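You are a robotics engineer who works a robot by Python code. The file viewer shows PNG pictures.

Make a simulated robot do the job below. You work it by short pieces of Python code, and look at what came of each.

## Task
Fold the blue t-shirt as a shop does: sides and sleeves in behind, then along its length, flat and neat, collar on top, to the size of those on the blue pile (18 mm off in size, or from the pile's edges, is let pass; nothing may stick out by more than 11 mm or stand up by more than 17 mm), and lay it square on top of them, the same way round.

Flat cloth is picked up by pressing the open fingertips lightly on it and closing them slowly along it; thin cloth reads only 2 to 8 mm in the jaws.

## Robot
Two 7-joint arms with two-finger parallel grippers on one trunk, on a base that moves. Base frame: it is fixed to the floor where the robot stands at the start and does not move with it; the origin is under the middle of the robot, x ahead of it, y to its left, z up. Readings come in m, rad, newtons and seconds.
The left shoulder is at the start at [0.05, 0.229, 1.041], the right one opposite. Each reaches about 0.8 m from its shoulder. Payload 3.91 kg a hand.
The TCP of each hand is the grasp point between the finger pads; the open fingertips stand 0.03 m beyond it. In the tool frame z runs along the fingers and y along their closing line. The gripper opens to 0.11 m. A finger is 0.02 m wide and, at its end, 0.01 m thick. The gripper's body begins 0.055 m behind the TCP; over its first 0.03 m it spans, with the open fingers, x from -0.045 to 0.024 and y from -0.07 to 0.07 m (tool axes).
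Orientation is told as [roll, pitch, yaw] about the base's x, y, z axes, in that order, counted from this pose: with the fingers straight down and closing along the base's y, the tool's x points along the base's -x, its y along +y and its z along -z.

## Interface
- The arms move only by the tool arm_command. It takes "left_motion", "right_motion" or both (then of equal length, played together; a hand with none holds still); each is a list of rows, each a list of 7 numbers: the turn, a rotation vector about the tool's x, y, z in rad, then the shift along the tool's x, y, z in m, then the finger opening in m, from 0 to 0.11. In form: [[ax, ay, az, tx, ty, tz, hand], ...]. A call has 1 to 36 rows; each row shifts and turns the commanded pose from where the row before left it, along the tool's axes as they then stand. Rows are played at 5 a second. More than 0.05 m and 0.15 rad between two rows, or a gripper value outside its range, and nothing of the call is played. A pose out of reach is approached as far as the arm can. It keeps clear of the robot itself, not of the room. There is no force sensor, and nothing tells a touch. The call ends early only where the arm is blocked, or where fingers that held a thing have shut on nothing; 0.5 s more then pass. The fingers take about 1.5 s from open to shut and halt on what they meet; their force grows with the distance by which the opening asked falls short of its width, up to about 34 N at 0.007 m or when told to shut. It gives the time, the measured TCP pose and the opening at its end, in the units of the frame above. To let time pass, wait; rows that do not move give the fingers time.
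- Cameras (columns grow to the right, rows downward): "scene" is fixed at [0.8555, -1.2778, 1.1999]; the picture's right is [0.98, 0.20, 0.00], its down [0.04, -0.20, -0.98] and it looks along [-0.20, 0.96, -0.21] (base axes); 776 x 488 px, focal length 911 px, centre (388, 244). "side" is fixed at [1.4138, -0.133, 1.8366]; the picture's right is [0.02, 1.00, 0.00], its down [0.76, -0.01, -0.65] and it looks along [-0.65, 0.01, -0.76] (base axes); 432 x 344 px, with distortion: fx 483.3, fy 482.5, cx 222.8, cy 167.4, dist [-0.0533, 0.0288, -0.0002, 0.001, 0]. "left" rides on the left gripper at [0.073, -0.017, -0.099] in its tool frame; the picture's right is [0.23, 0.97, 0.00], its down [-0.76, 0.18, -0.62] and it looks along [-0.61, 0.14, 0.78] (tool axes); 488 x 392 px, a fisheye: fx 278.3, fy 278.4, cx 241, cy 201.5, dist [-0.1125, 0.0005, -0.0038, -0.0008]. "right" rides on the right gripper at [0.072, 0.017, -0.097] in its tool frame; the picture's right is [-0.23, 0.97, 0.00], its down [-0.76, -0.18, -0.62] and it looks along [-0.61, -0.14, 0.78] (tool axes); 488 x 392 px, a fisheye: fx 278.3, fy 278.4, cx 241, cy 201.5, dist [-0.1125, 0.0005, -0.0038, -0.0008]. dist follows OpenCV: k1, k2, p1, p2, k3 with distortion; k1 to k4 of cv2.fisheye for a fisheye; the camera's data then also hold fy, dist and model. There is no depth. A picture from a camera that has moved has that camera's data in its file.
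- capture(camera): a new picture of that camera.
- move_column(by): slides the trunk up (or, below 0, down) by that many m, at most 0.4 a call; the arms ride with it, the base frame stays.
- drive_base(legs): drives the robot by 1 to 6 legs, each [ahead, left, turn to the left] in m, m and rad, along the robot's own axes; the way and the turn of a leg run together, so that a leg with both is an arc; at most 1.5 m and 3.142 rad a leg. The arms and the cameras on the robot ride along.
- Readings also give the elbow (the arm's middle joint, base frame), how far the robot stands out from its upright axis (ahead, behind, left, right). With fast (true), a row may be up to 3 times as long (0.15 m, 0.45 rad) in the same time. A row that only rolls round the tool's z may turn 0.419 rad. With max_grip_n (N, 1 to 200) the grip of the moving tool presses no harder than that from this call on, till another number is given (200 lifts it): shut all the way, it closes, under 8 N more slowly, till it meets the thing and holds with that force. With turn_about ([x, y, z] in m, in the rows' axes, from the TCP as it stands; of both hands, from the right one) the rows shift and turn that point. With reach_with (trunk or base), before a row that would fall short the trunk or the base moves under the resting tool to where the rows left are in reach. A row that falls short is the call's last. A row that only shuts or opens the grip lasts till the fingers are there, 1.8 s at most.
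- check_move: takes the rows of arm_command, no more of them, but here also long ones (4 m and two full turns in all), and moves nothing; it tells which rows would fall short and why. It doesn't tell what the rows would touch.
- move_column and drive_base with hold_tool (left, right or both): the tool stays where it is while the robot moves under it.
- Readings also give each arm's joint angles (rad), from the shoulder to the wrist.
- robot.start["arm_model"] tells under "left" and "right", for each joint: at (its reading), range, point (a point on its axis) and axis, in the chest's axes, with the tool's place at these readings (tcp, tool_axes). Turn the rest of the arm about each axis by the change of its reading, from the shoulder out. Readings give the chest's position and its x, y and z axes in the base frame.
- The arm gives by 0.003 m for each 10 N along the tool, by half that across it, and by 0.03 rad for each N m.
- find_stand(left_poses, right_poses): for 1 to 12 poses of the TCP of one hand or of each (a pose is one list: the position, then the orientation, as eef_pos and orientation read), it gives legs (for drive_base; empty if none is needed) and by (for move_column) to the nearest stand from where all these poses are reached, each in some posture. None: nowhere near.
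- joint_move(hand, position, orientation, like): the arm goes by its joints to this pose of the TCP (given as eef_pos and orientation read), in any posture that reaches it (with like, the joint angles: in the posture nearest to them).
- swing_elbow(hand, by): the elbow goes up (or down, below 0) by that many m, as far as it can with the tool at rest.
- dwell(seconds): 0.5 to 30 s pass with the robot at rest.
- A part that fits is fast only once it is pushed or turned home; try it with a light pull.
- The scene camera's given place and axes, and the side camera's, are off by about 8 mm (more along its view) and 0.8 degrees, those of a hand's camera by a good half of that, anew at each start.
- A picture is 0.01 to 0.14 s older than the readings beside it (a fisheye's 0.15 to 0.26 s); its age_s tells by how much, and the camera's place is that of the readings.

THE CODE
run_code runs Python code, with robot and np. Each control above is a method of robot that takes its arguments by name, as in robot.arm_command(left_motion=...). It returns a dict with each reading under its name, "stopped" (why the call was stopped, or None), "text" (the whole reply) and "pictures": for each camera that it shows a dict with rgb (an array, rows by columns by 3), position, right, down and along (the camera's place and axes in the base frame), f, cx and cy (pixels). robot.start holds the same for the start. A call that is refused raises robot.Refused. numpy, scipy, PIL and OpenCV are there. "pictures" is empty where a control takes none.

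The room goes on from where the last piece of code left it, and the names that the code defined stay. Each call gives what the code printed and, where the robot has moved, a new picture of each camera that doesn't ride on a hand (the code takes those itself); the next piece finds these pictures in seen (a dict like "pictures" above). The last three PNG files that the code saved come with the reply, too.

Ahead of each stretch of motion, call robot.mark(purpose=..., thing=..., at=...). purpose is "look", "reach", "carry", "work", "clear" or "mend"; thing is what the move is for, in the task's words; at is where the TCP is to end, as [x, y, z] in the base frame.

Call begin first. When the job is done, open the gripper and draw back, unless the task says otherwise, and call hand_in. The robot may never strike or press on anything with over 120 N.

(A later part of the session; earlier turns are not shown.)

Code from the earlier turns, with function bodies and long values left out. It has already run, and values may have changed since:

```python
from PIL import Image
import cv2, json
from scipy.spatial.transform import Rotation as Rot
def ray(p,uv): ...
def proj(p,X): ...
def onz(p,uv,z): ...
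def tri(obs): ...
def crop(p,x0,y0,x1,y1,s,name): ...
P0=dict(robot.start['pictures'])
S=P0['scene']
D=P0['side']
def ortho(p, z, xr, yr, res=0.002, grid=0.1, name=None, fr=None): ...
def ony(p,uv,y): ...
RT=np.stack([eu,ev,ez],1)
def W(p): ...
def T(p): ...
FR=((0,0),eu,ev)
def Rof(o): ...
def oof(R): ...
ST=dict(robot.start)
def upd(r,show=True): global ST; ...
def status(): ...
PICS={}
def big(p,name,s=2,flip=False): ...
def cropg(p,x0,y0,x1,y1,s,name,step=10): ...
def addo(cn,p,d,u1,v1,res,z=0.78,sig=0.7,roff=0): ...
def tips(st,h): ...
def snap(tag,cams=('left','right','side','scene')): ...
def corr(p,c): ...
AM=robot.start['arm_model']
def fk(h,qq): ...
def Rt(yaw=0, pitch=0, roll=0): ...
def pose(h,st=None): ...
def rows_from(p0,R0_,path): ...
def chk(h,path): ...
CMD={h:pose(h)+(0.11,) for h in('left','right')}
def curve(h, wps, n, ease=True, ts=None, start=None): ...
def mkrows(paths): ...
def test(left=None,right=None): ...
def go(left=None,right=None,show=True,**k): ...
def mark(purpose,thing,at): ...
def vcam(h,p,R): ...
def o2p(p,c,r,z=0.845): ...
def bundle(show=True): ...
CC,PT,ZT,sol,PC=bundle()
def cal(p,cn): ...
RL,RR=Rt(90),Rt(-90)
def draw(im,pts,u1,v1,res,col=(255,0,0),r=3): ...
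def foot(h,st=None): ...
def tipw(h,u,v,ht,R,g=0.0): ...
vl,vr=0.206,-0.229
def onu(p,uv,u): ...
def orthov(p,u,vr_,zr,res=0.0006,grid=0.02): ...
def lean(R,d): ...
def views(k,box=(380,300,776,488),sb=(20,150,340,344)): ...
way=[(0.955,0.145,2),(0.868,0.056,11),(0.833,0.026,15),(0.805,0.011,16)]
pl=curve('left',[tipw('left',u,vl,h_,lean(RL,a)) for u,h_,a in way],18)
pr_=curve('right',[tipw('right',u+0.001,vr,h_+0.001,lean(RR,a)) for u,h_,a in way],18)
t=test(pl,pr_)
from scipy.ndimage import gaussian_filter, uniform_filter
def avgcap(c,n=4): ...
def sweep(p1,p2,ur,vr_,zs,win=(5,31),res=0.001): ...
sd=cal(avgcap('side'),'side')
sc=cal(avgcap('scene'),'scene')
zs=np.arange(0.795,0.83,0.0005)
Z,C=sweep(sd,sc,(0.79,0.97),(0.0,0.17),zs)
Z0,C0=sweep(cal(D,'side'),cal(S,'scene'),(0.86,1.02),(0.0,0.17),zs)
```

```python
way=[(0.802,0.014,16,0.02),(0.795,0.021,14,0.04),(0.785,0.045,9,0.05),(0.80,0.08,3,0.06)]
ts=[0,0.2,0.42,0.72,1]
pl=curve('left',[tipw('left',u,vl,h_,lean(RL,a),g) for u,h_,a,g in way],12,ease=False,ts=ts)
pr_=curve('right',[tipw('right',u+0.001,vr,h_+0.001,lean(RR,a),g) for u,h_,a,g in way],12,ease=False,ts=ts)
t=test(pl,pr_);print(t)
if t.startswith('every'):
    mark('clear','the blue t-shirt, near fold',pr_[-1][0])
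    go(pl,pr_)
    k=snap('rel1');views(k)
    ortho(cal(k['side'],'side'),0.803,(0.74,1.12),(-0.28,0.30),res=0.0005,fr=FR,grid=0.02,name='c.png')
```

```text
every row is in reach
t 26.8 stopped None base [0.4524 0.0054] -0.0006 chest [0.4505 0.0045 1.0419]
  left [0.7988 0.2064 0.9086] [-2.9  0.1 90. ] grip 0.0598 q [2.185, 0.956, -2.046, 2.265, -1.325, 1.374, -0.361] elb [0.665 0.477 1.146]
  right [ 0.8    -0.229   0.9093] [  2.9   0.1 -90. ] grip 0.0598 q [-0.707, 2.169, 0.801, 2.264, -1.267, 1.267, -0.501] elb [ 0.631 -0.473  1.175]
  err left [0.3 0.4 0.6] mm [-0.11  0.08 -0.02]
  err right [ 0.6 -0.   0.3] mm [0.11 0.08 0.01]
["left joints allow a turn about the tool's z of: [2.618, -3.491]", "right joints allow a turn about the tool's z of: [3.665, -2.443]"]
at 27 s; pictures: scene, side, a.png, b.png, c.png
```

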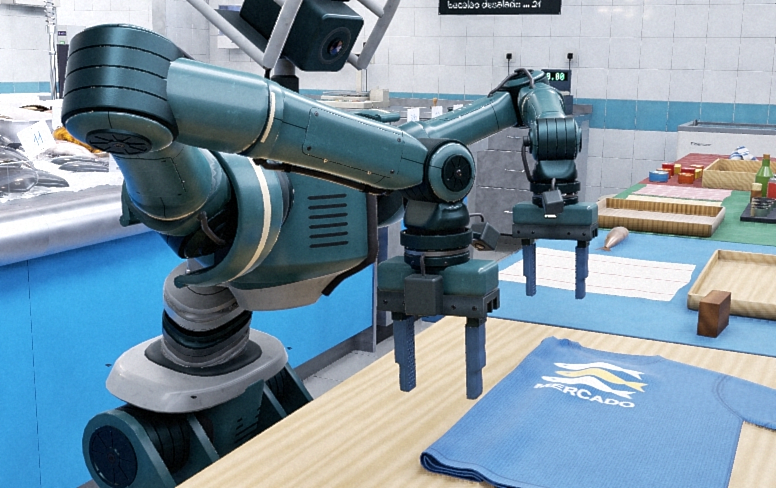

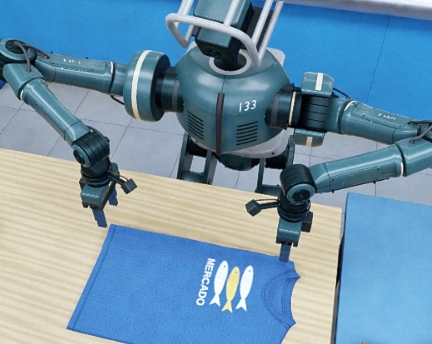

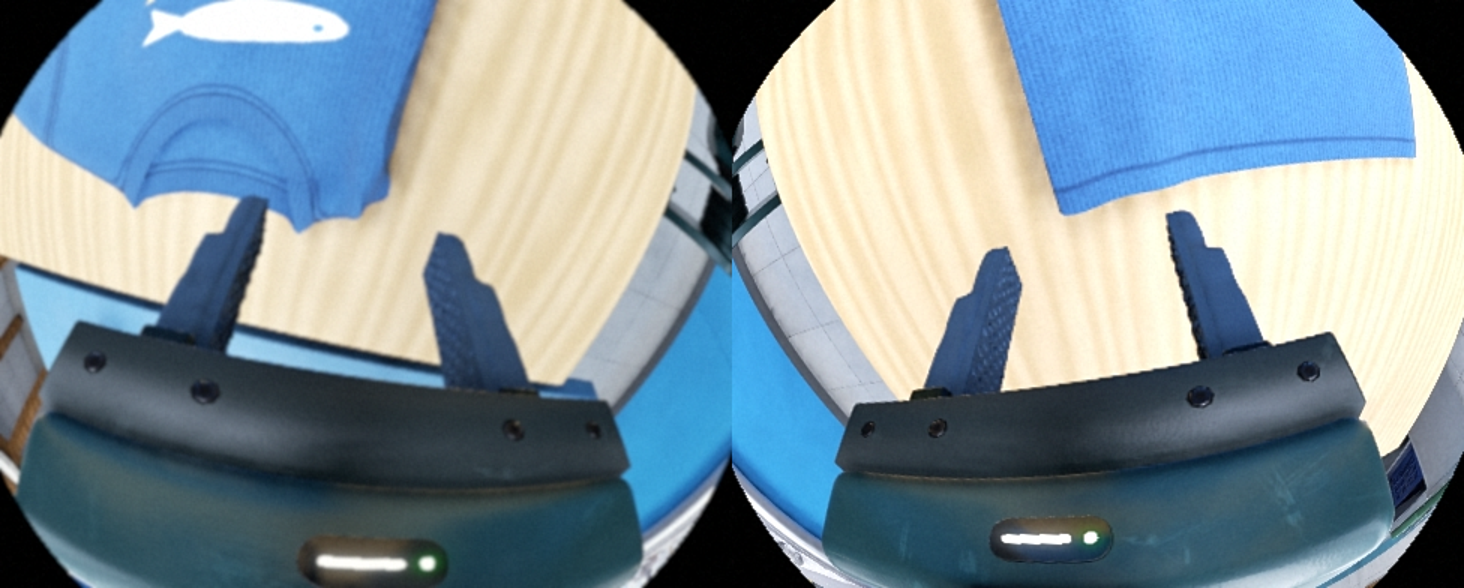

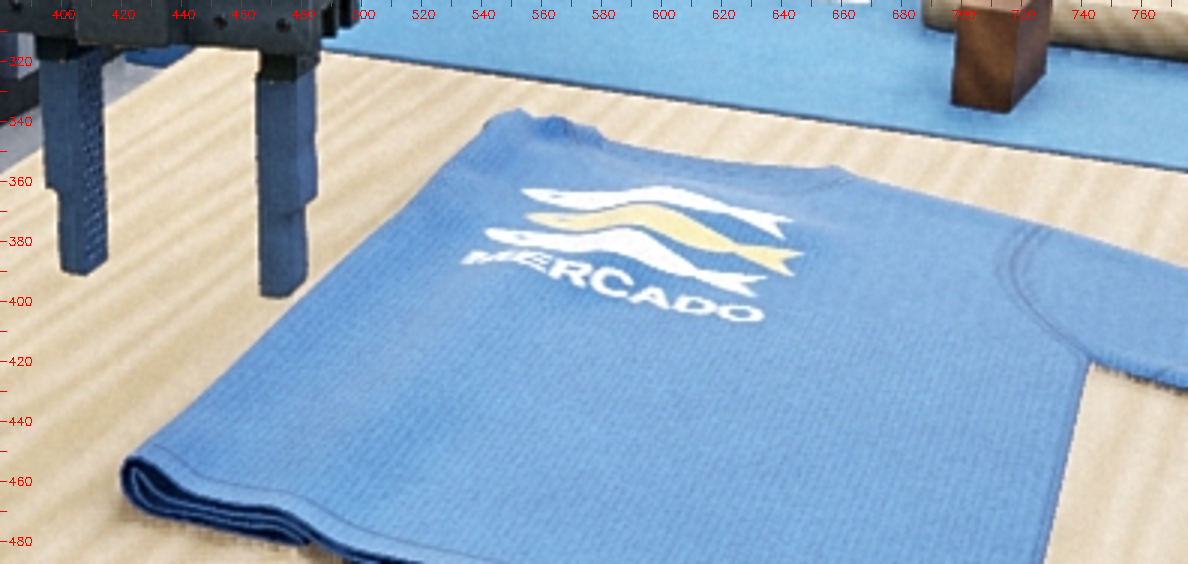

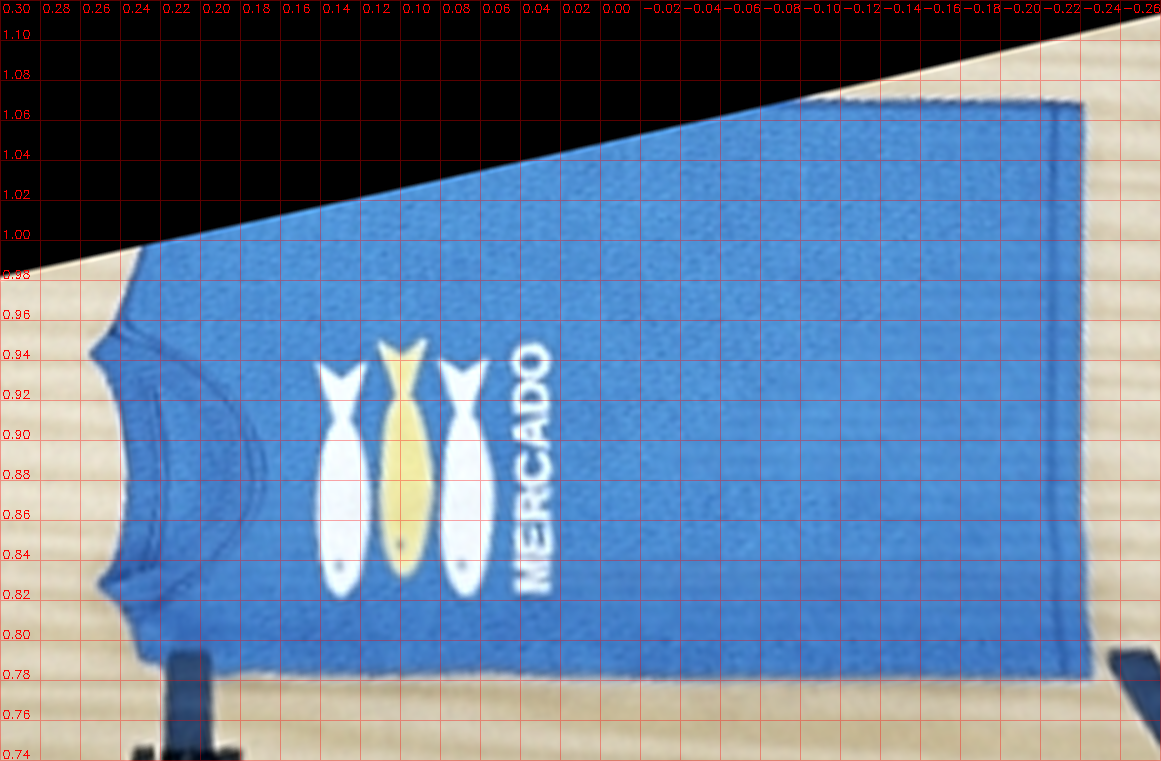

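```python
ul,ur=0.988,0.989;vl,vr=0.205,-0.227
pl=curve('left',[tipw('left',0.93,vl,0.07,RL,0.06),tipw('left',ul,vl,0.016,RL,0.06)],8)
pr_=curve('right',[tipw('right',0.93,vr,0.07,RR,0.06),tipw('right',ur,vr,0.017,RR,0.06)],8)
t=test(pl,pr_);print(t)
def handortho(k,ur_,z=0.802,name='a.png',vlr=(0.08,0.30),vrr=(-0.30,-0.10),res=0.0004):
    a=ortho(cal(k['left'],'left'),z,ur_,vlr,res=res,fr=FR,grid=0.02);draw(a,foot('left',k['st']),ur_[1],vlr[1],res,(0,255,0))
    b=ortho(cal(k['right'],'right'),z,ur_,vrr,res=res,fr=FR,grid=0.02);draw(b,foot('right',k['st']),ur_[1],vrr[1],res,(0,255,0))
    Image.fromarray(np.hstack([a,b])).save(name)
if t.startswith('every'):
    mark('reach','the blue t-shirt, far side',[ur,vr,0.83])
    go(pl,pr_)
    k=snap('pre2');handortho(k,(0.76,1.19),z=0.8)
    cropg(k['scene'],400,320,640,488,5,'b.png')
```

```text
every row is in reach
t 29.0 stopped None base [0.4524 0.0054] -0.0006 chest [0.4504 0.0045 1.0413]
  left [0.9881 0.205  0.8435] [ 0.1  0.  89.9] grip 0.0598 q [1.845, 0.585, -2.032, 1.421, -1.292, 1.312, -0.824] elb [0.762 0.389 1.105]
  right [ 0.9883 -0.228   0.8457] [  0.2   0.  -90. ] grip 0.0598 q [-1.159, 2.562, 0.88, 1.424, -1.14, 1.197, -0.93] elb [ 0.75  -0.382  1.137]
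  err left [ 0.1 -0.  -0.5] mm [ 0.    0.11 -0.08]
  err right [-0.7 -1.   0.7] mm [ 0.   -0.17  0.01]
["left joints allow a turn about the tool's z of: [2.094, -4.014]", "right joints allow a turn about the tool's z of: [0.0, 0.0]"]
at 29 s; pictures: scene, side, a.png, b.png
```

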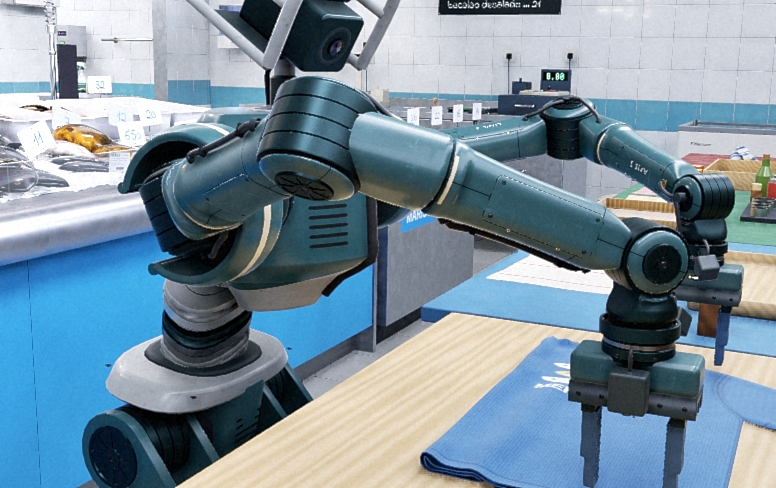

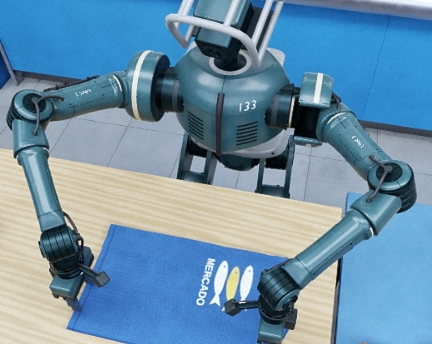

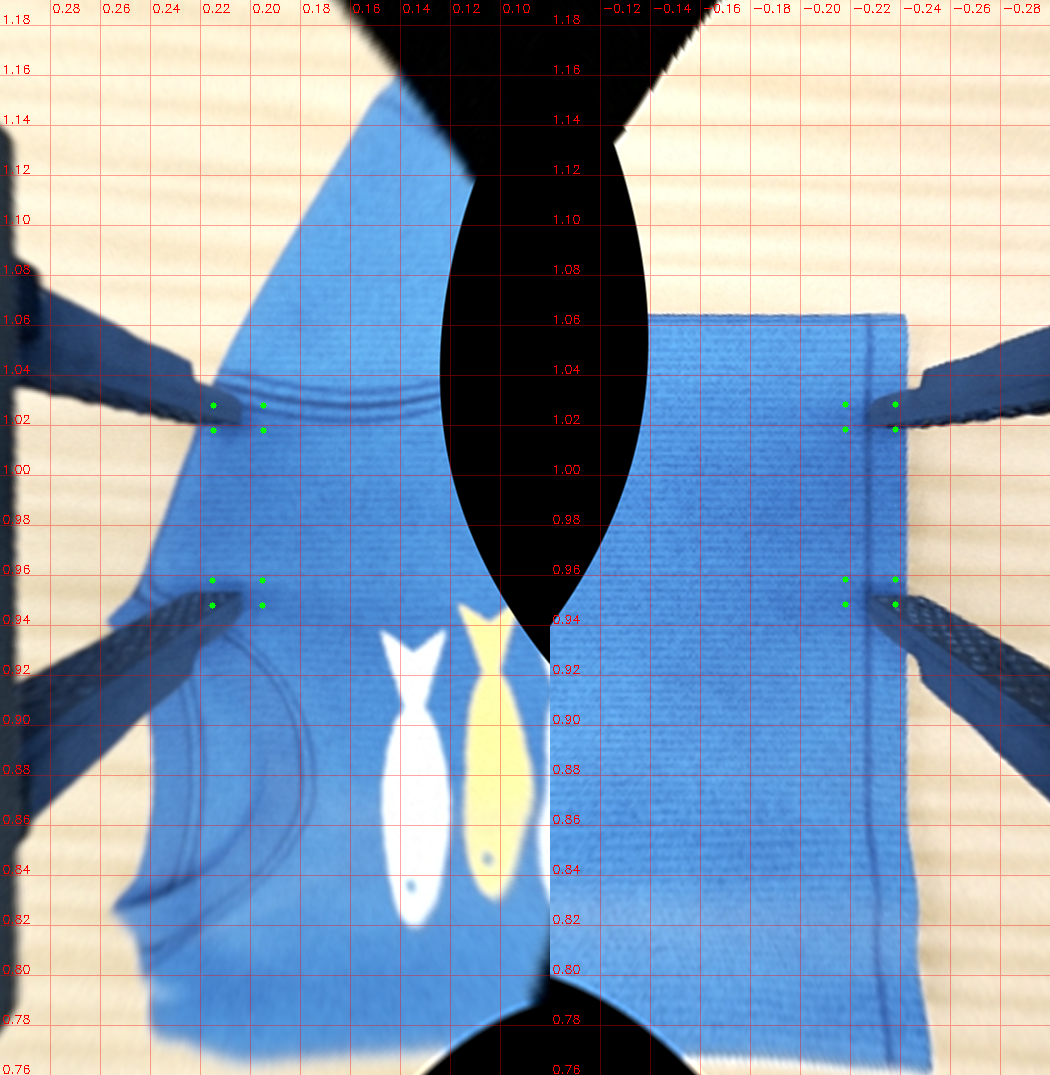

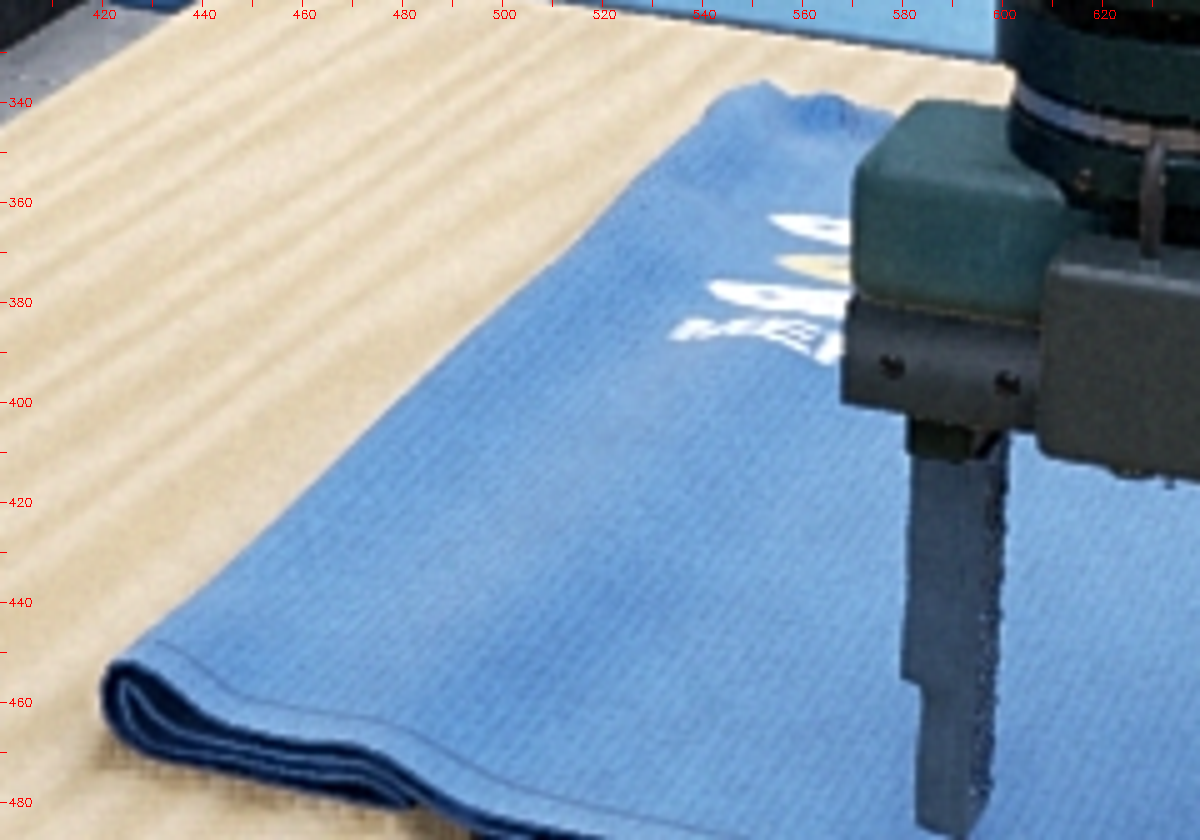

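```python
vr=-0.226;ur=0.987;ul=0.9875
def fold2(h,R,v,du=0,dz=0):
    way=[(0.987,-0.002,0),(0.975,0.035,0),(0.90,0.11,0),(0.802,0.165,0),(0.812,0.148,0),(0.87,0.125,-3),(0.955,0.058,-10),(0.99,0.026,-14),(1.005,0.011,-15),(1.025,0.045,-8)]
    return [tipw(h,u+du,v,h_+dz,lean(R,a)) for u,h_,a in way]
print(chk('left',fold2('left',RL,vl)));print(chk('right',fold2('right',RR,vr)))
print(test(right=curve('right',[tipw('right',ur,vr,-0.002,RR,0.06)],4)))
```

```text
every row is in reach
right hand would fall short: row 1, 8, 9, 10 (row 1: joint 1, 2 at its end (1 is at the shoulder); short by 0.02 m and 0.0 rad; another posture of the arm reaches the last pose; with reach_with the robot looks for a place from which the rows are in reach)
right hand would fall short: row 1, 4 (row 1: joint 1, 2 at its end (1 is at the shoulder); short by 0.005 m and 0.0 rad; another posture of the arm reaches the last pose; with reach_with the robot looks for a place from which the rows are in reach)
at 29 s; pictures: scene, side
```

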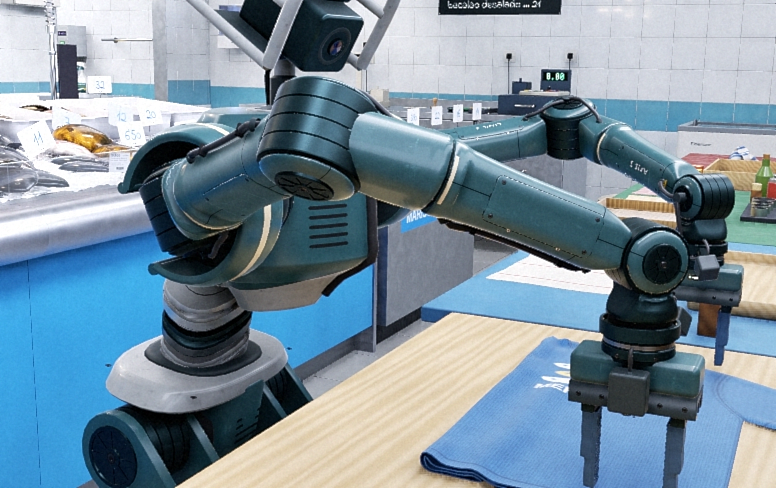

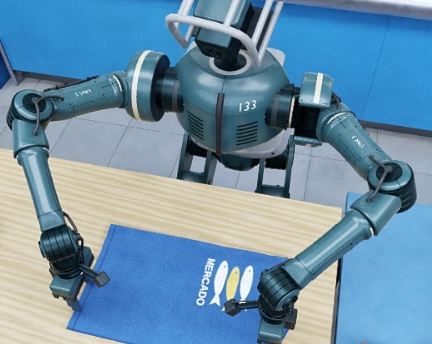

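```python
pp=cal(PICS['pile']['right'],'right');ps=cal(PICS['stand']['right'],'right');p0=cal(P0['right'],'right')
print('feet pile view',T(onz(pp,np.array([(176,237),(92,136),(95,92),(72,340),(18,274)])/2,0)).round(2))
print('feet start',T(onz(p0,np.array([(243,180),(692,178),(724,161),(30,319),(28,158)])/2,0)).round(2))
a=ortho(pp,0.0,(-0.2,2.6),(-2.6,0.2),res=0.004,fr=FR,grid=0.2);b=ortho(p0,0.0,(-0.2,2.6),(-2.6,0.2),res=0.004,fr=FR,grid=0.2)
Image.fromarray(np.hstack([a,b])).save('a.png')
Image.fromarray(np.hstack([PICS['pile']['right']['rgb'][:, :200],P0['right']['rgb'][:,:200],PICS['stand']['right']['rgb'][:,:200]])).resize((1500,980),Image.BICUBIC).save('b.png')
q0=np.array(ST['right_joint angles']);q1=q0.copy();q1[0]+=np.pi;q1[1]=np.pi-q0[1];q1[2]-=np.pi
ch=T(ST['chest position'])
for s in np.linspace(0,1,9):
    p,R,pts,_=fk('right',q0+(q1-q0)*s);print(round(s,2),(p+ch).round(3),R[:,2].round(2),(pts[3]+ch).round(2))
```

```text
feet pile view [[ 0.94 -1.86  0.  ]
 [ 0.41 -1.87  0.  ]
 [ 0.29 -1.73  0.  ]
 [ 0.93 -3.02  0.  ]
 [ 0.41 -3.    0.  ]]
feet start [[ 0.62 -0.79  0.  ]
 [ 0.63  0.3   0.  ]
 [ 0.56  0.38  0.  ]
 [ 0.93 -1.88  0.  ]
 [ 0.3  -1.71  0.  ]]
0.0 [ 0.989 -0.227  0.846] [ 0.  0. -1.] [ 0.75 -0.38  1.14]
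0.12 [ 0.972 -0.425  0.922] [ 0.11 -0.13 -0.98] [ 0.66 -0.45  1.19]
0.25 [ 0.893 -0.556  0.93 ] [ 0.15 -0.09 -0.99] [ 0.57 -0.5   1.17]
0.38 [ 0.832 -0.592  0.863] [ 0.17  0.09 -0.98] [ 0.52 -0.53  1.11]
0.5 [ 0.834 -0.535  0.778] [ 0.17  0.33 -0.93] [ 0.52 -0.53  1.04]
0.62 [ 0.88  -0.422  0.734] [ 0.09  0.51 -0.86] [ 0.57 -0.52  0.98]
0.75 [ 0.926 -0.304  0.742] [-0.03  0.53 -0.85] [ 0.65 -0.49  0.98]
0.88 [ 0.958 -0.231  0.781] [-0.1   0.35 -0.93] [ 0.72 -0.44  1.04]
1.0 [ 0.989 -0.227  0.846] [ 0. -0. -1.] [ 0.75 -0.38  1.14]
at 29 s; pictures: a.png, b.png
```

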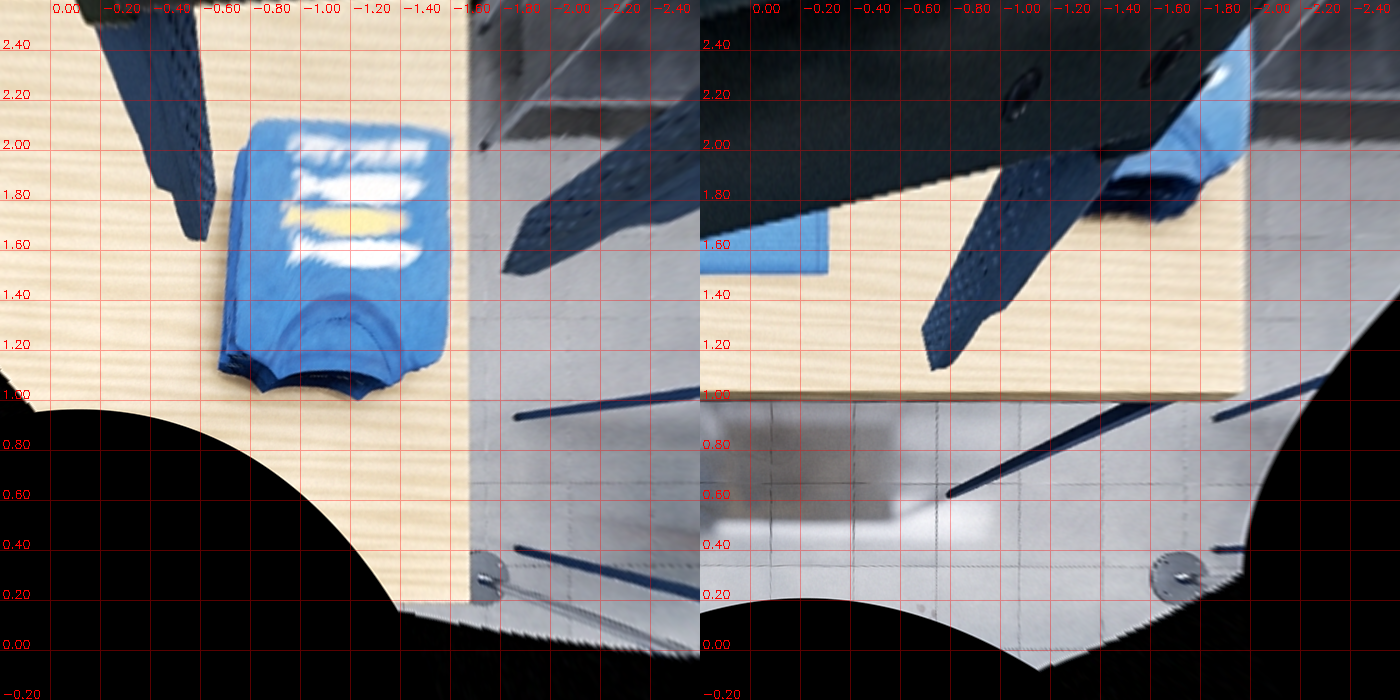

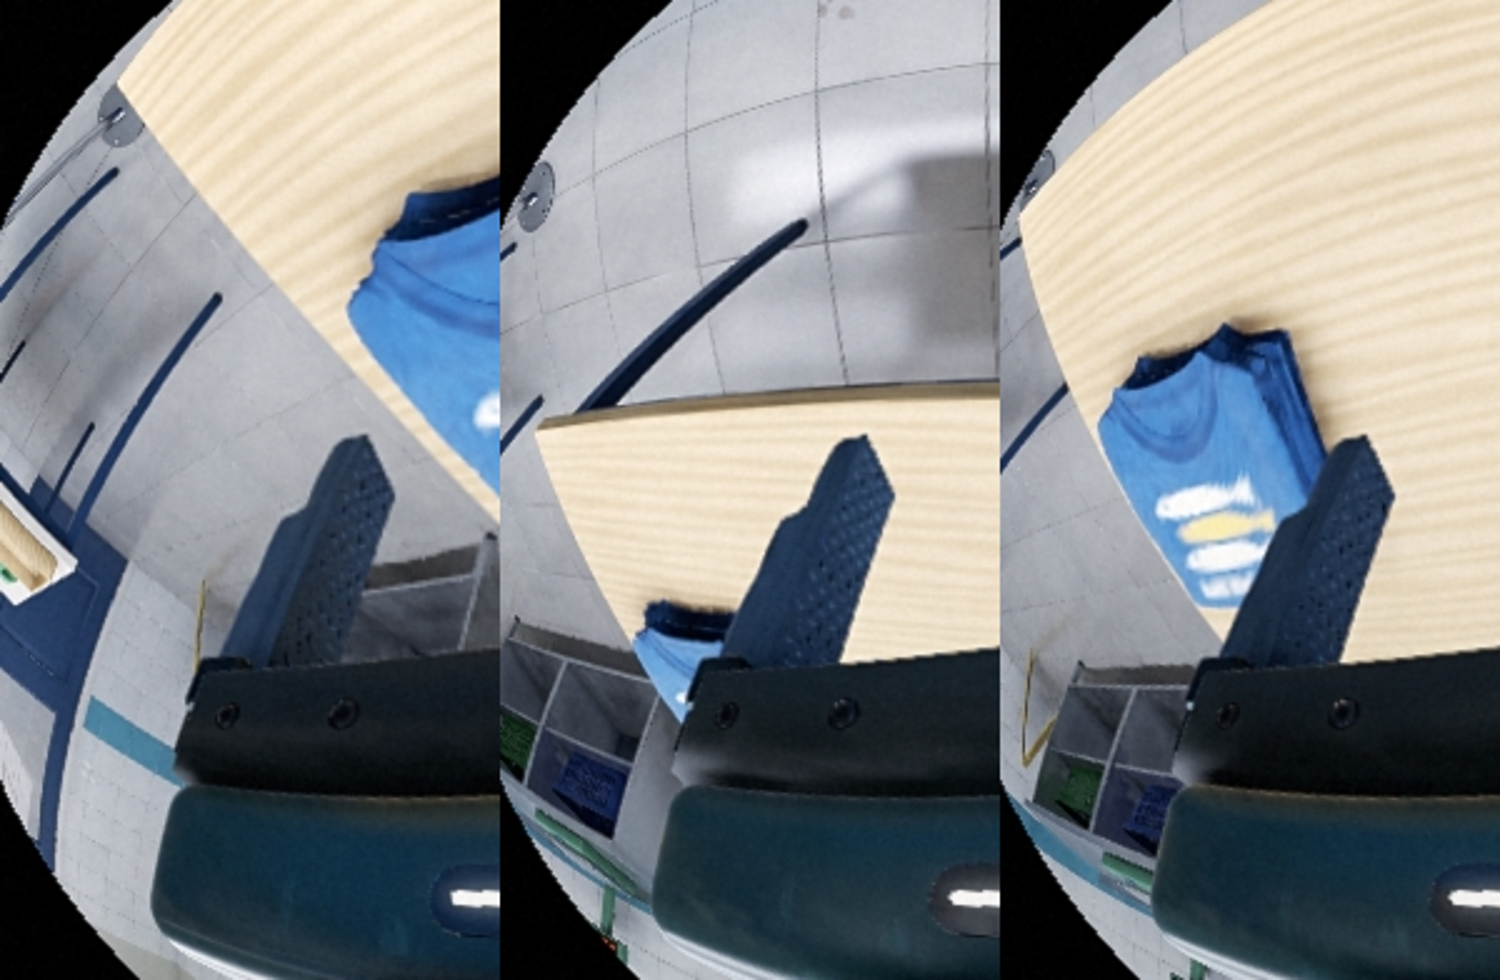

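```python
ims=[]
for tag in ['start','stand','pile','pre1','lift1','lay1','rel1','pre2']:
    p=PICS[tag]['right'];im=p['rgb'].copy()
    uv=proj(p,S['position']);print(tag,uv.round())
    if uv[0]>-100: cv2.circle(im,(int(uv[0]),int(uv[1])),10,(255,0,0),1)
    for z in np.arange(0,1.2,0.1):
        uv=proj(p,[S['position'][0],S['position'][1],z])
        if uv[0]>-100: cv2.circle(im,(int(uv[0]),int(uv[1])),1,(255,0,0),-1)
    ims.append(im)
Image.fromarray(np.vstack([np.hstack(ims[:3]),np.hstack(ims[4:7])])).save('a.png')
```

```text
start [ 24. 355.]
stand [ 16. 347.]
pile [106. 373.]
pre1 [387. 442.]
lift1 [349. 434.]
lay1 [420. 411.]
rel1 [402. 424.]
pre2 [345. 459.]
at 29 s; pictures: a.png
```

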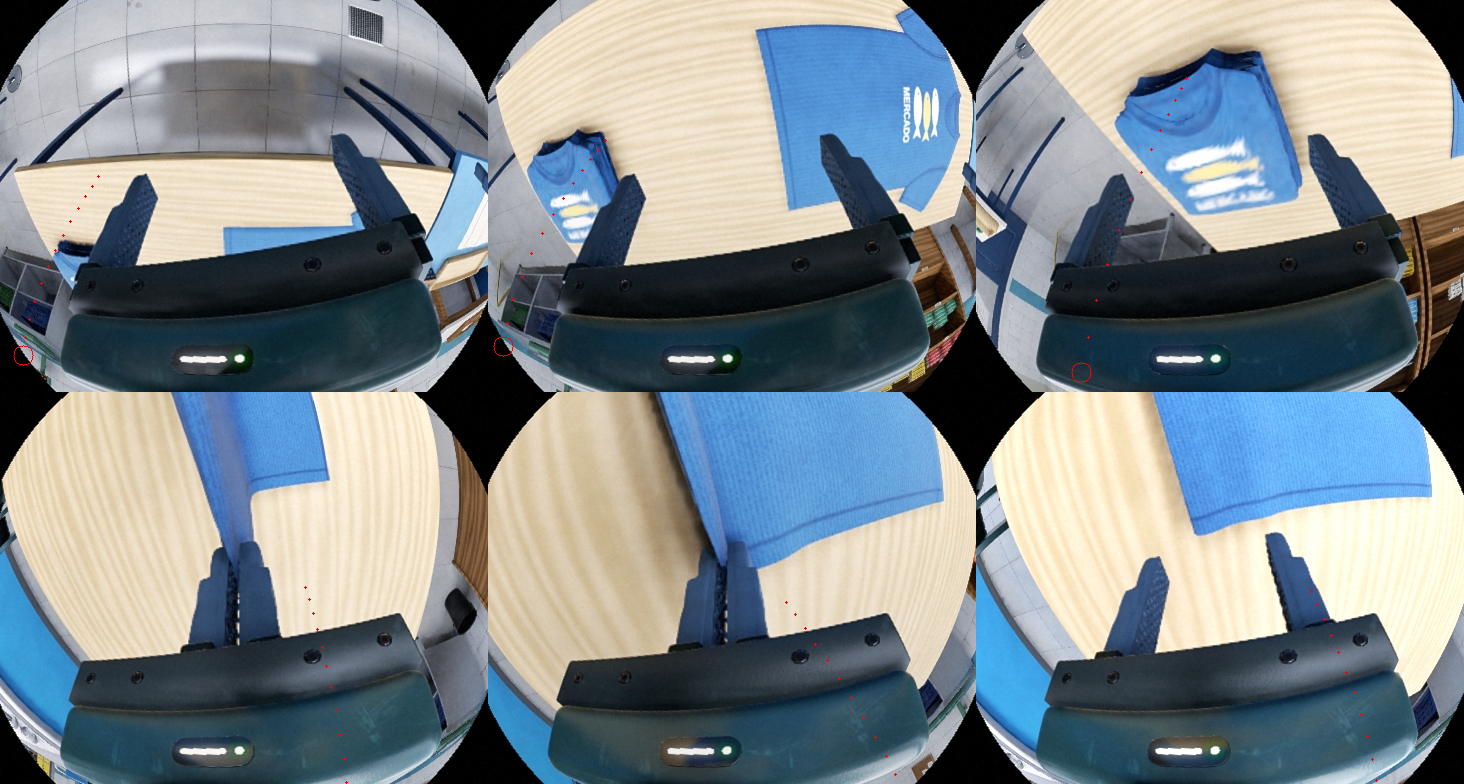

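```python
RNG=np.array(AM['right']['range'])
def ik(h,p,R,q0,ch=None,it=60,w=None):
    ch=T(ST['chest position']) if ch is None else ch
    qq=np.array(q0,float)
    for i in range(it):
        pp,RR_,pts,ax=fk(h,qq)
        e=np.r_[np.array(p)-ch-pp,0.3*Rot.from_matrix(R@RR_.T).as_rotvec()]
        if np.linalg.norm(e)<1e-4: break
        J=np.vstack([np.cross(ax,pp-pts).T,0.3*ax.T])
        d=J.T@np.linalg.solve(J@J.T+1e-4*np.eye(6),e);d*=min(1,0.2/np.abs(d).max())
        qq=np.clip(qq+d,RNG[:,0],RNG[:,1])
    return qq,np.linalg.norm(e)
qa=np.array(ST['right_joint angles']);ch=T(ST['chest position'])
P2=np.array([0.987,-0.226,0.92])
qb,e=ik('right',P2,RR,[1.9,0.58,-2.1,1.42,-1.25,1.3,-0.85]);print(qb.round(2),e)
for P1 in ([0.987,-0.226,0.97],[0.88,-0.36,1.0],[0.84,-0.42,1.0],[0.82,-0.46,1.0],[0.80,-0.44,0.98],[0.82,-0.5,1.02],[0.80,-0.42,1.04]):
    P1=np.array(P1);q1=qa.copy()
    for s in np.linspace(0,1,10): q1,e=ik('right',CMD['right'][0]+(P1-CMD['right'][0])*s,RR,q1)
    pts=np.array([fk('right',q1+(qb-q1)*s)[0]+ch for s in np.linspace(0,1,21)])
    d=P2-P1;tt=np.clip((pts-P1)@d/(d@d),0,1);dev=np.linalg.norm(pts-P1-tt[:,None]*d,axis=1).max()
    print(P1,q1.round(2),round(e,4),'dev',dev.round(3),'minz',pts[:,2].min().round(3),'minv',pts[:,1].min().round(3))
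```

```text
[ 2.01  0.63 -2.06  1.41 -1.18  1.43 -0.91] 8.59004171829811e-05
[ 0.987 -0.226  0.97 ] [-0.98  2.57  0.97  1.35 -1.04  1.46 -0.98] 0.0002 dev 0.387 minz 0.822 minv -0.579
[ 0.88 -0.36  1.  ] [-0.62  2.09  0.81  1.71 -1.15  1.62 -1.07] 0.0 dev 0.154 minz 0.842 minv -0.477
[ 0.84 -0.42  1.  ] [-0.48  1.87  0.75  1.76 -1.25  1.76 -1.17] 0.0 dev 0.122 minz 0.848 minv -0.467
[ 0.82 -0.46  1.  ] [-0.4   1.75  0.74  1.74 -1.34  1.86 -1.27] 0.0 dev 0.111 minz 0.852 minv -0.479
[ 0.8  -0.44  0.98] [-0.37  1.67  0.72  1.89 -1.37  1.88 -1.17] 0.0 dev 0.093 minz 0.856 minv -0.449
[ 0.82 -0.5   1.02] [-0.38  1.76  0.75  1.6  -1.37  1.92 -1.41] 0.0 dev 0.123 minz 0.851 minv -0.516
[ 0.8  -0.42  1.04] [-0.33  1.8   0.79  1.83 -1.22  1.93 -1.12] 0.0 dev 0.106 minz 0.876 minv -0.449
at 29 s; pictures: none, as the robot has not moved
```

```python
P1=np.array([0.86,-0.37,1.03])
pr_=curve('right',[([0.96,-0.245,0.905],RR,0.06),(P1,RR,0.06)],9)
t=test(right=pr_);print(t)
if t.startswith('every'):
    mark('reach','the blue t-shirt, far side (arm into its far-reaching posture)',[ur,vr,0.83])
    go(right=pr_)
    q1=np.array(ST['right_joint angles']);ch=T(ST['chest position'])
    for P2 in([0.987,-0.226,0.92],[0.97,-0.24,0.95],[0.95,-0.26,0.95]):
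      for like in([1.9,0.58,-2.1,1.42,-1.25,1.3,-0.85],[1.6,0.6,-1.6,1.42,-1.5,1.3,-0.85]):
        P2=np.array(P2);qb,e=ik('right',P2,RR,like)
        F=[fk('right',q1+(qb-q1)*s) for s in np.linspace(0,1,21)];pts=np.array([f[0]+ch for f in F])
        d=P2-P1;tt=np.clip((pts-P1)@d/(d@d),0,1);dev=np.linalg.norm(pts-P1-tt[:,None]*d,axis=1).max()
        print(P2,qb.round(2),'dev',dev.round(3),'minz',pts[:,2].min().round(3),'minv',pts[:,1].min().round(3),'elbow z',min(f[2][3][2]+ch[2] for f in F).round(2))
```

```text
every row is in reach
t 31.2 stopped None base [0.4524 0.0054] -0.0006 chest [0.4505 0.0043 1.0412]
  left [0.9881 0.205  0.8439] [ 0.  0. 90.] grip 0.0598 q [1.847, 0.586, -2.03, 1.422, -1.292, 1.312, -0.822] elb [0.762 0.389 1.106]
  right [ 0.8606 -0.3704  1.0297] [  0.1   0.  -89.9] grip 0.0598 q [-0.562, 2.039, 0.853, 1.723, -1.141, 1.728, -1.077] elb [ 0.592 -0.495  1.164]
  err right [ 0.6 -0.4 -0.3] mm [ 0.   -0.11  0.12]
["right joints allow a turn about the tool's z of: [4.363, -1.92]"]
[ 0.987 -0.226  0.92 ] [ 2.02  0.63 -2.06  1.41 -1.18  1.43 -0.91] dev 0.153 minz 0.855 minv -0.471 elbow z 0.98
[ 0.987 -0.226  0.92 ] [ 1.76  0.69 -1.64  1.41 -1.44  1.64 -0.86] dev 0.162 minz 0.86 minv -0.485 elbow z 0.97
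[ 0.97 -0.24  0.95] [ 2.09  0.69 -2.05  1.47 -1.17  1.49 -0.91] dev 0.141 minz 0.879 minv -0.468 elbow z 0.99
[ 0.97 -0.24  0.95] [ 1.81  0.75 -1.62  1.47 -1.41  1.7  -0.85] dev 0.147 minz 0.885 minv -0.481 elbow z 0.98
[ 0.95 -0.26  0.95] [ 2.13  0.78 -2.07  1.56 -1.18  1.49 -0.9 ] dev 0.134 minz 0.889 minv -0.465 elbow z 1.0
[ 0.95 -0.26  0.95] [ 1.82  0.84 -1.62  1.56 -1.41  1.71 -0.84] dev 0.14 minz 0.895 minv -0.477 elbow z 0.99
at 31 s; pictures: scene, side
```

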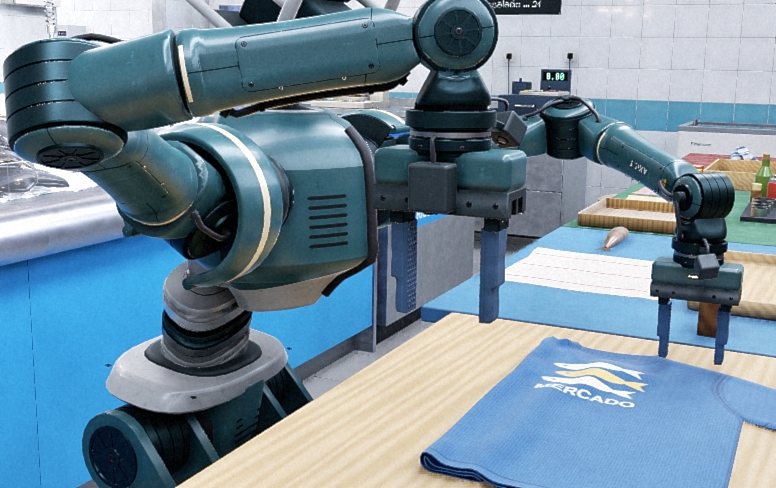

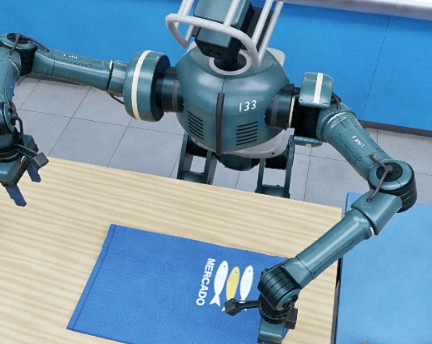

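```python
done=False
for P2 in([0.96,-0.25,0.94],[0.93,-0.29,0.94],[0.90,-0.33,0.94]):
    qb,e=ik('right',P2,RR,[1.8,0.7,-1.75,1.45,-1.4,1.6,-0.85])
    try:
        r=robot.joint_move(hand='right',position=[float(x) for x in W(P2)],orientation=[float(x) for x in oof(RT@RR)],like=[float(x) for x in qb]);upd(r);print(r['text'][-400:]);done=True;break
    except robot.Refused as ex: print('refused',P2,ex)
if done:
    CMD['right']=(np.array(P2),RR,0.06)
    print(chk('right',fold2('right',RR,vr)))
```

```text
t 36.7 stopped None base [0.4524 0.0054] -0.0006 chest [0.4504 0.0044 1.0413]
  left [0.988  0.205  0.8439] [ 0.   0.  89.9] grip 0.0598 q [1.855, 0.581, -2.046, 1.422, -1.281, 1.304, -0.826] elb [0.762 0.388 1.108]
  right [ 0.9604 -0.2498  0.9401] [ -0.3   0.  -90.1] grip 0.0598 q [1.819, 0.794, -1.656, 1.517, -1.4, 1.676, -0.846] elb [ 0.725 -0.432  1.096]
 [-0.005, 0.0, -1.81]
right_grip_width: 0.0598
right_joint angles: [1.819, 0.794, -1.656, 1.517, -1.4, 1.676, -0.846]
right_elbow: [0.6029, -0.5899, 1.096]
trunk travel left (down, up): [-0.261, 0.242]
robot x, y, heading: [0.441, -0.1011, -0.238]
stands out: [0.6, 0.3, 0.46, 0.5]
chest position: [0.4388, -0.1016, 1.0413]
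chest axes: [[0.9715, -0.2371, 0.0], [0.2371, 0.9715, 0.0], [0.0, 0.0, 1.0]]
every row is in reach
at 37 s; pictures: scene, side
```

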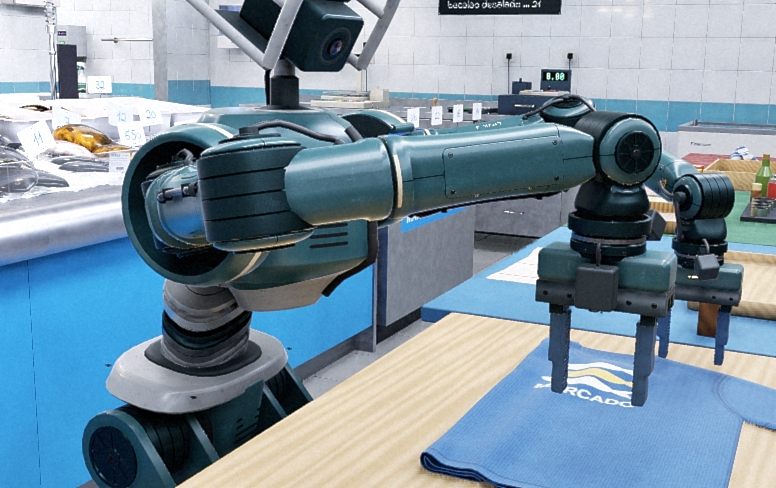

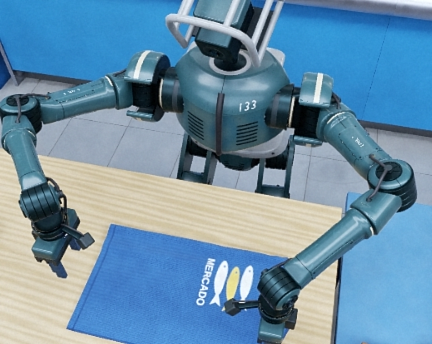

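```python
pr_=curve('right',[tipw('right',0.982,-0.23,0.05,RR,0.06),tipw('right',ur,vr,0.016,RR,0.06)],6)
t=test(right=pr_);print(t)
if t.startswith('every'):
    mark('reach','the blue t-shirt, far side',[ur,vr,0.83])
    go(right=pr_)
    k=snap('pre2b');handortho(k,(0.76,1.19),z=0.8)
```

```text
every row is in reach
t 38.2 stopped None base [0.4524 0.0054] -0.0006 chest [0.4504 0.0044 1.0418]
  left [0.988  0.205  0.8439] [ 0.   0.  89.9] grip 0.0598 q [1.854, 0.581, -2.046, 1.422, -1.281, 1.304, -0.824] elb [0.762 0.388 1.108]
  right [ 0.9873 -0.2261  0.8436] [ -0.3   0.1 -90.2] grip 0.0598 q [1.655, 0.693, -1.726, 1.421, -1.487, 1.482, -0.852] elb [ 0.75  -0.408  1.06 ]
  err right [ 0.3 -0.1 -0.4] mm [ 0.12  0.29 -0.22]
["right joints allow a turn about the tool's z of: [3.84, -2.094]"]
at 38 s; pictures: scene, side, a.png
```

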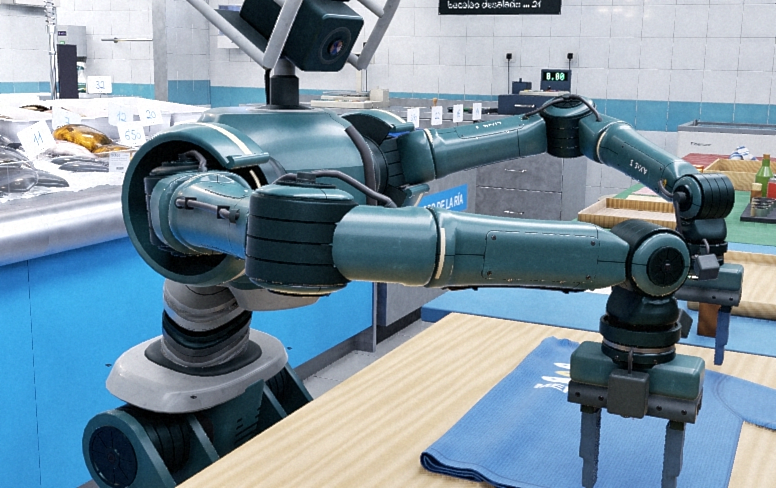

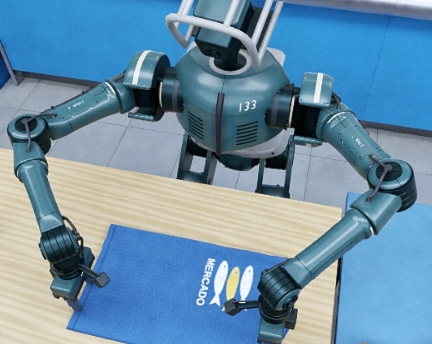

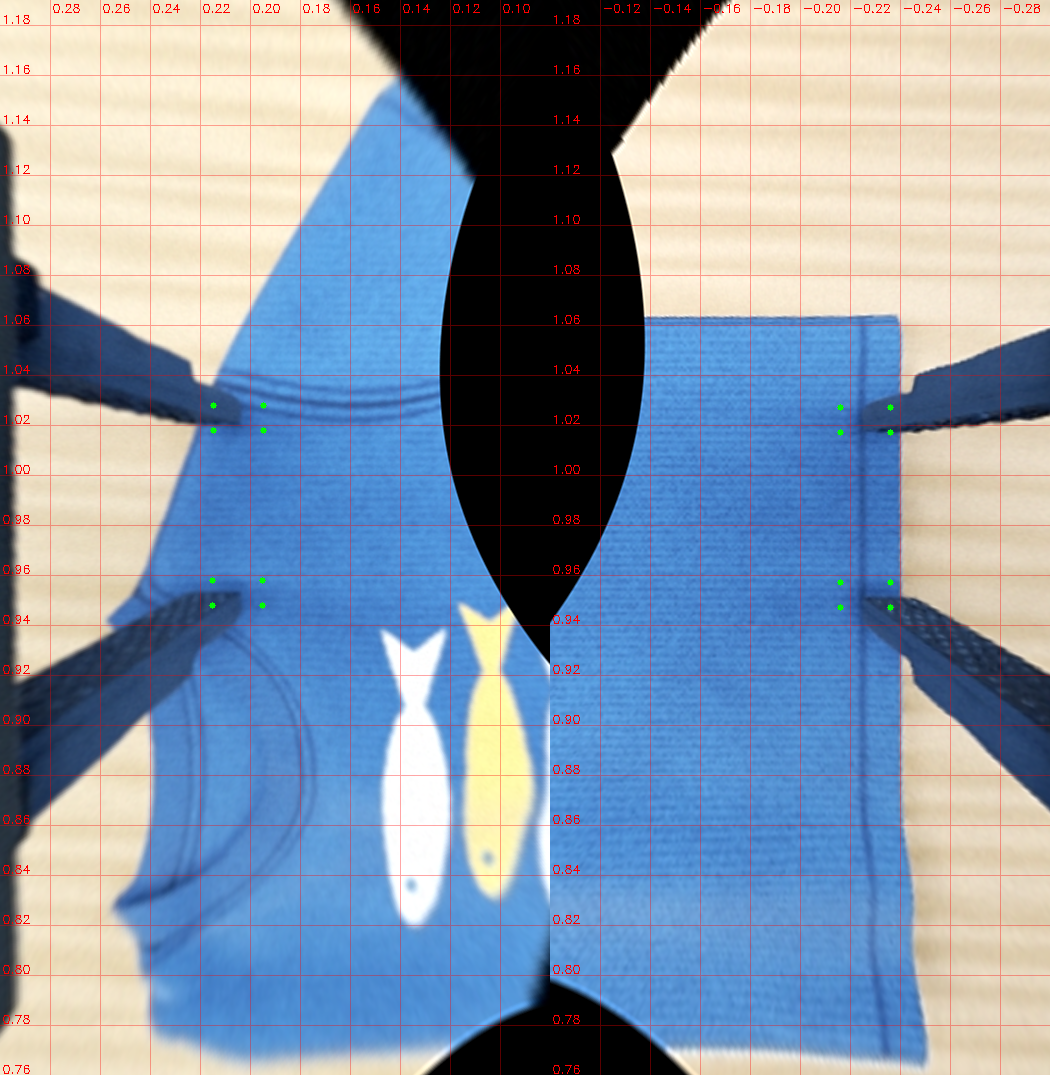

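```python
vr=-0.2235;ur=0.9865
zl,zr=0.8255,0.8255
go(curve('left',[([ul,vl,zl],RL,0.06)],5),curve('right',[([ur,vr,zr],RR,0.06)],5))
dl=pose('left')[0][2]-zl;dr=pose('right')[0][2]-zr
print(dl,dr)
if min(dl,dr)>0.0012:
    zl+=dl-0.003;zr+=dr-0.003
    gs=list(np.linspace(0.055,0,12))+[0]
    go([(np.array([ul,vl,zl]),RL,g) for g in gs],[(np.array([ur,vr,zr]),RR,g) for g in gs])
k=snap('pinch2');views(k)
ortho(cal(k['side'],'side'),0.803,(0.74,1.12),(-0.28,0.30),res=0.0005,fr=FR,grid=0.02,name='c.png')
```

```text
t 39.6 stopped None base [0.4524 0.0054] -0.0006 chest [0.4496 0.0047 1.0421]
  left [0.9876 0.2049 0.828 ] [ 0.   0.  89.9] grip 0.0598 q [1.822, 0.578, -2.053, 1.417, -1.299, 1.276, -0.822] elb [0.764 0.387 1.1  ]
  right [ 0.9872 -0.2239  0.8295] [ -0.2   0.  -90.2] grip 0.0598 q [1.627, 0.686, -1.733, 1.417, -1.504, 1.456, -0.845] elb [ 0.752 -0.407  1.053]
  err left [ 0.1 -0.1  2.5] mm [ 0.    0.   -0.08]
  err right [ 0.7 -0.4  4. ] mm [ 0.    0.23 -0.22]
["left joints allow a turn about the tool's z of: [2.094, -4.014]", "right joints allow a turn about the tool's z of: [3.84, -2.094]"]
0.0024999999999999467 0.0040000000000000036
t 49.3 stopped None base [0.4524 0.0054] -0.0006 chest [0.4497 0.0047 1.0419]
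  left [0.9876 0.2045 0.8279] [-0.1  0.2 89.8] grip 0.0051 q [1.822, 0.579, -2.049, 1.421, -1.3, 1.274, -0.822] elb [0.764 0.387 1.1  ]
  right [ 0.9869 -0.2232  0.8295] [  0.3   0.  -90.1] grip 0.0048 q [1.628, 0.691, -1.733, 1.431, -1.511, 1.449, -0.838] elb [ 0.751 -0.407  1.053]
  err left [ 0.1 -0.5  2.9] mm [-0.23 -0.11 -0.2 ]
  err right [0.4 0.3 3. ] mm [-0.   -0.29 -0.11]
["left joints allow a turn about the tool's z of: [2.094, -4.014]", "right joints allow a turn about the tool's z of: [3.84, -2.094]"]
at 49 s; pictures: scene, side, a.png, b.png, c.png
```

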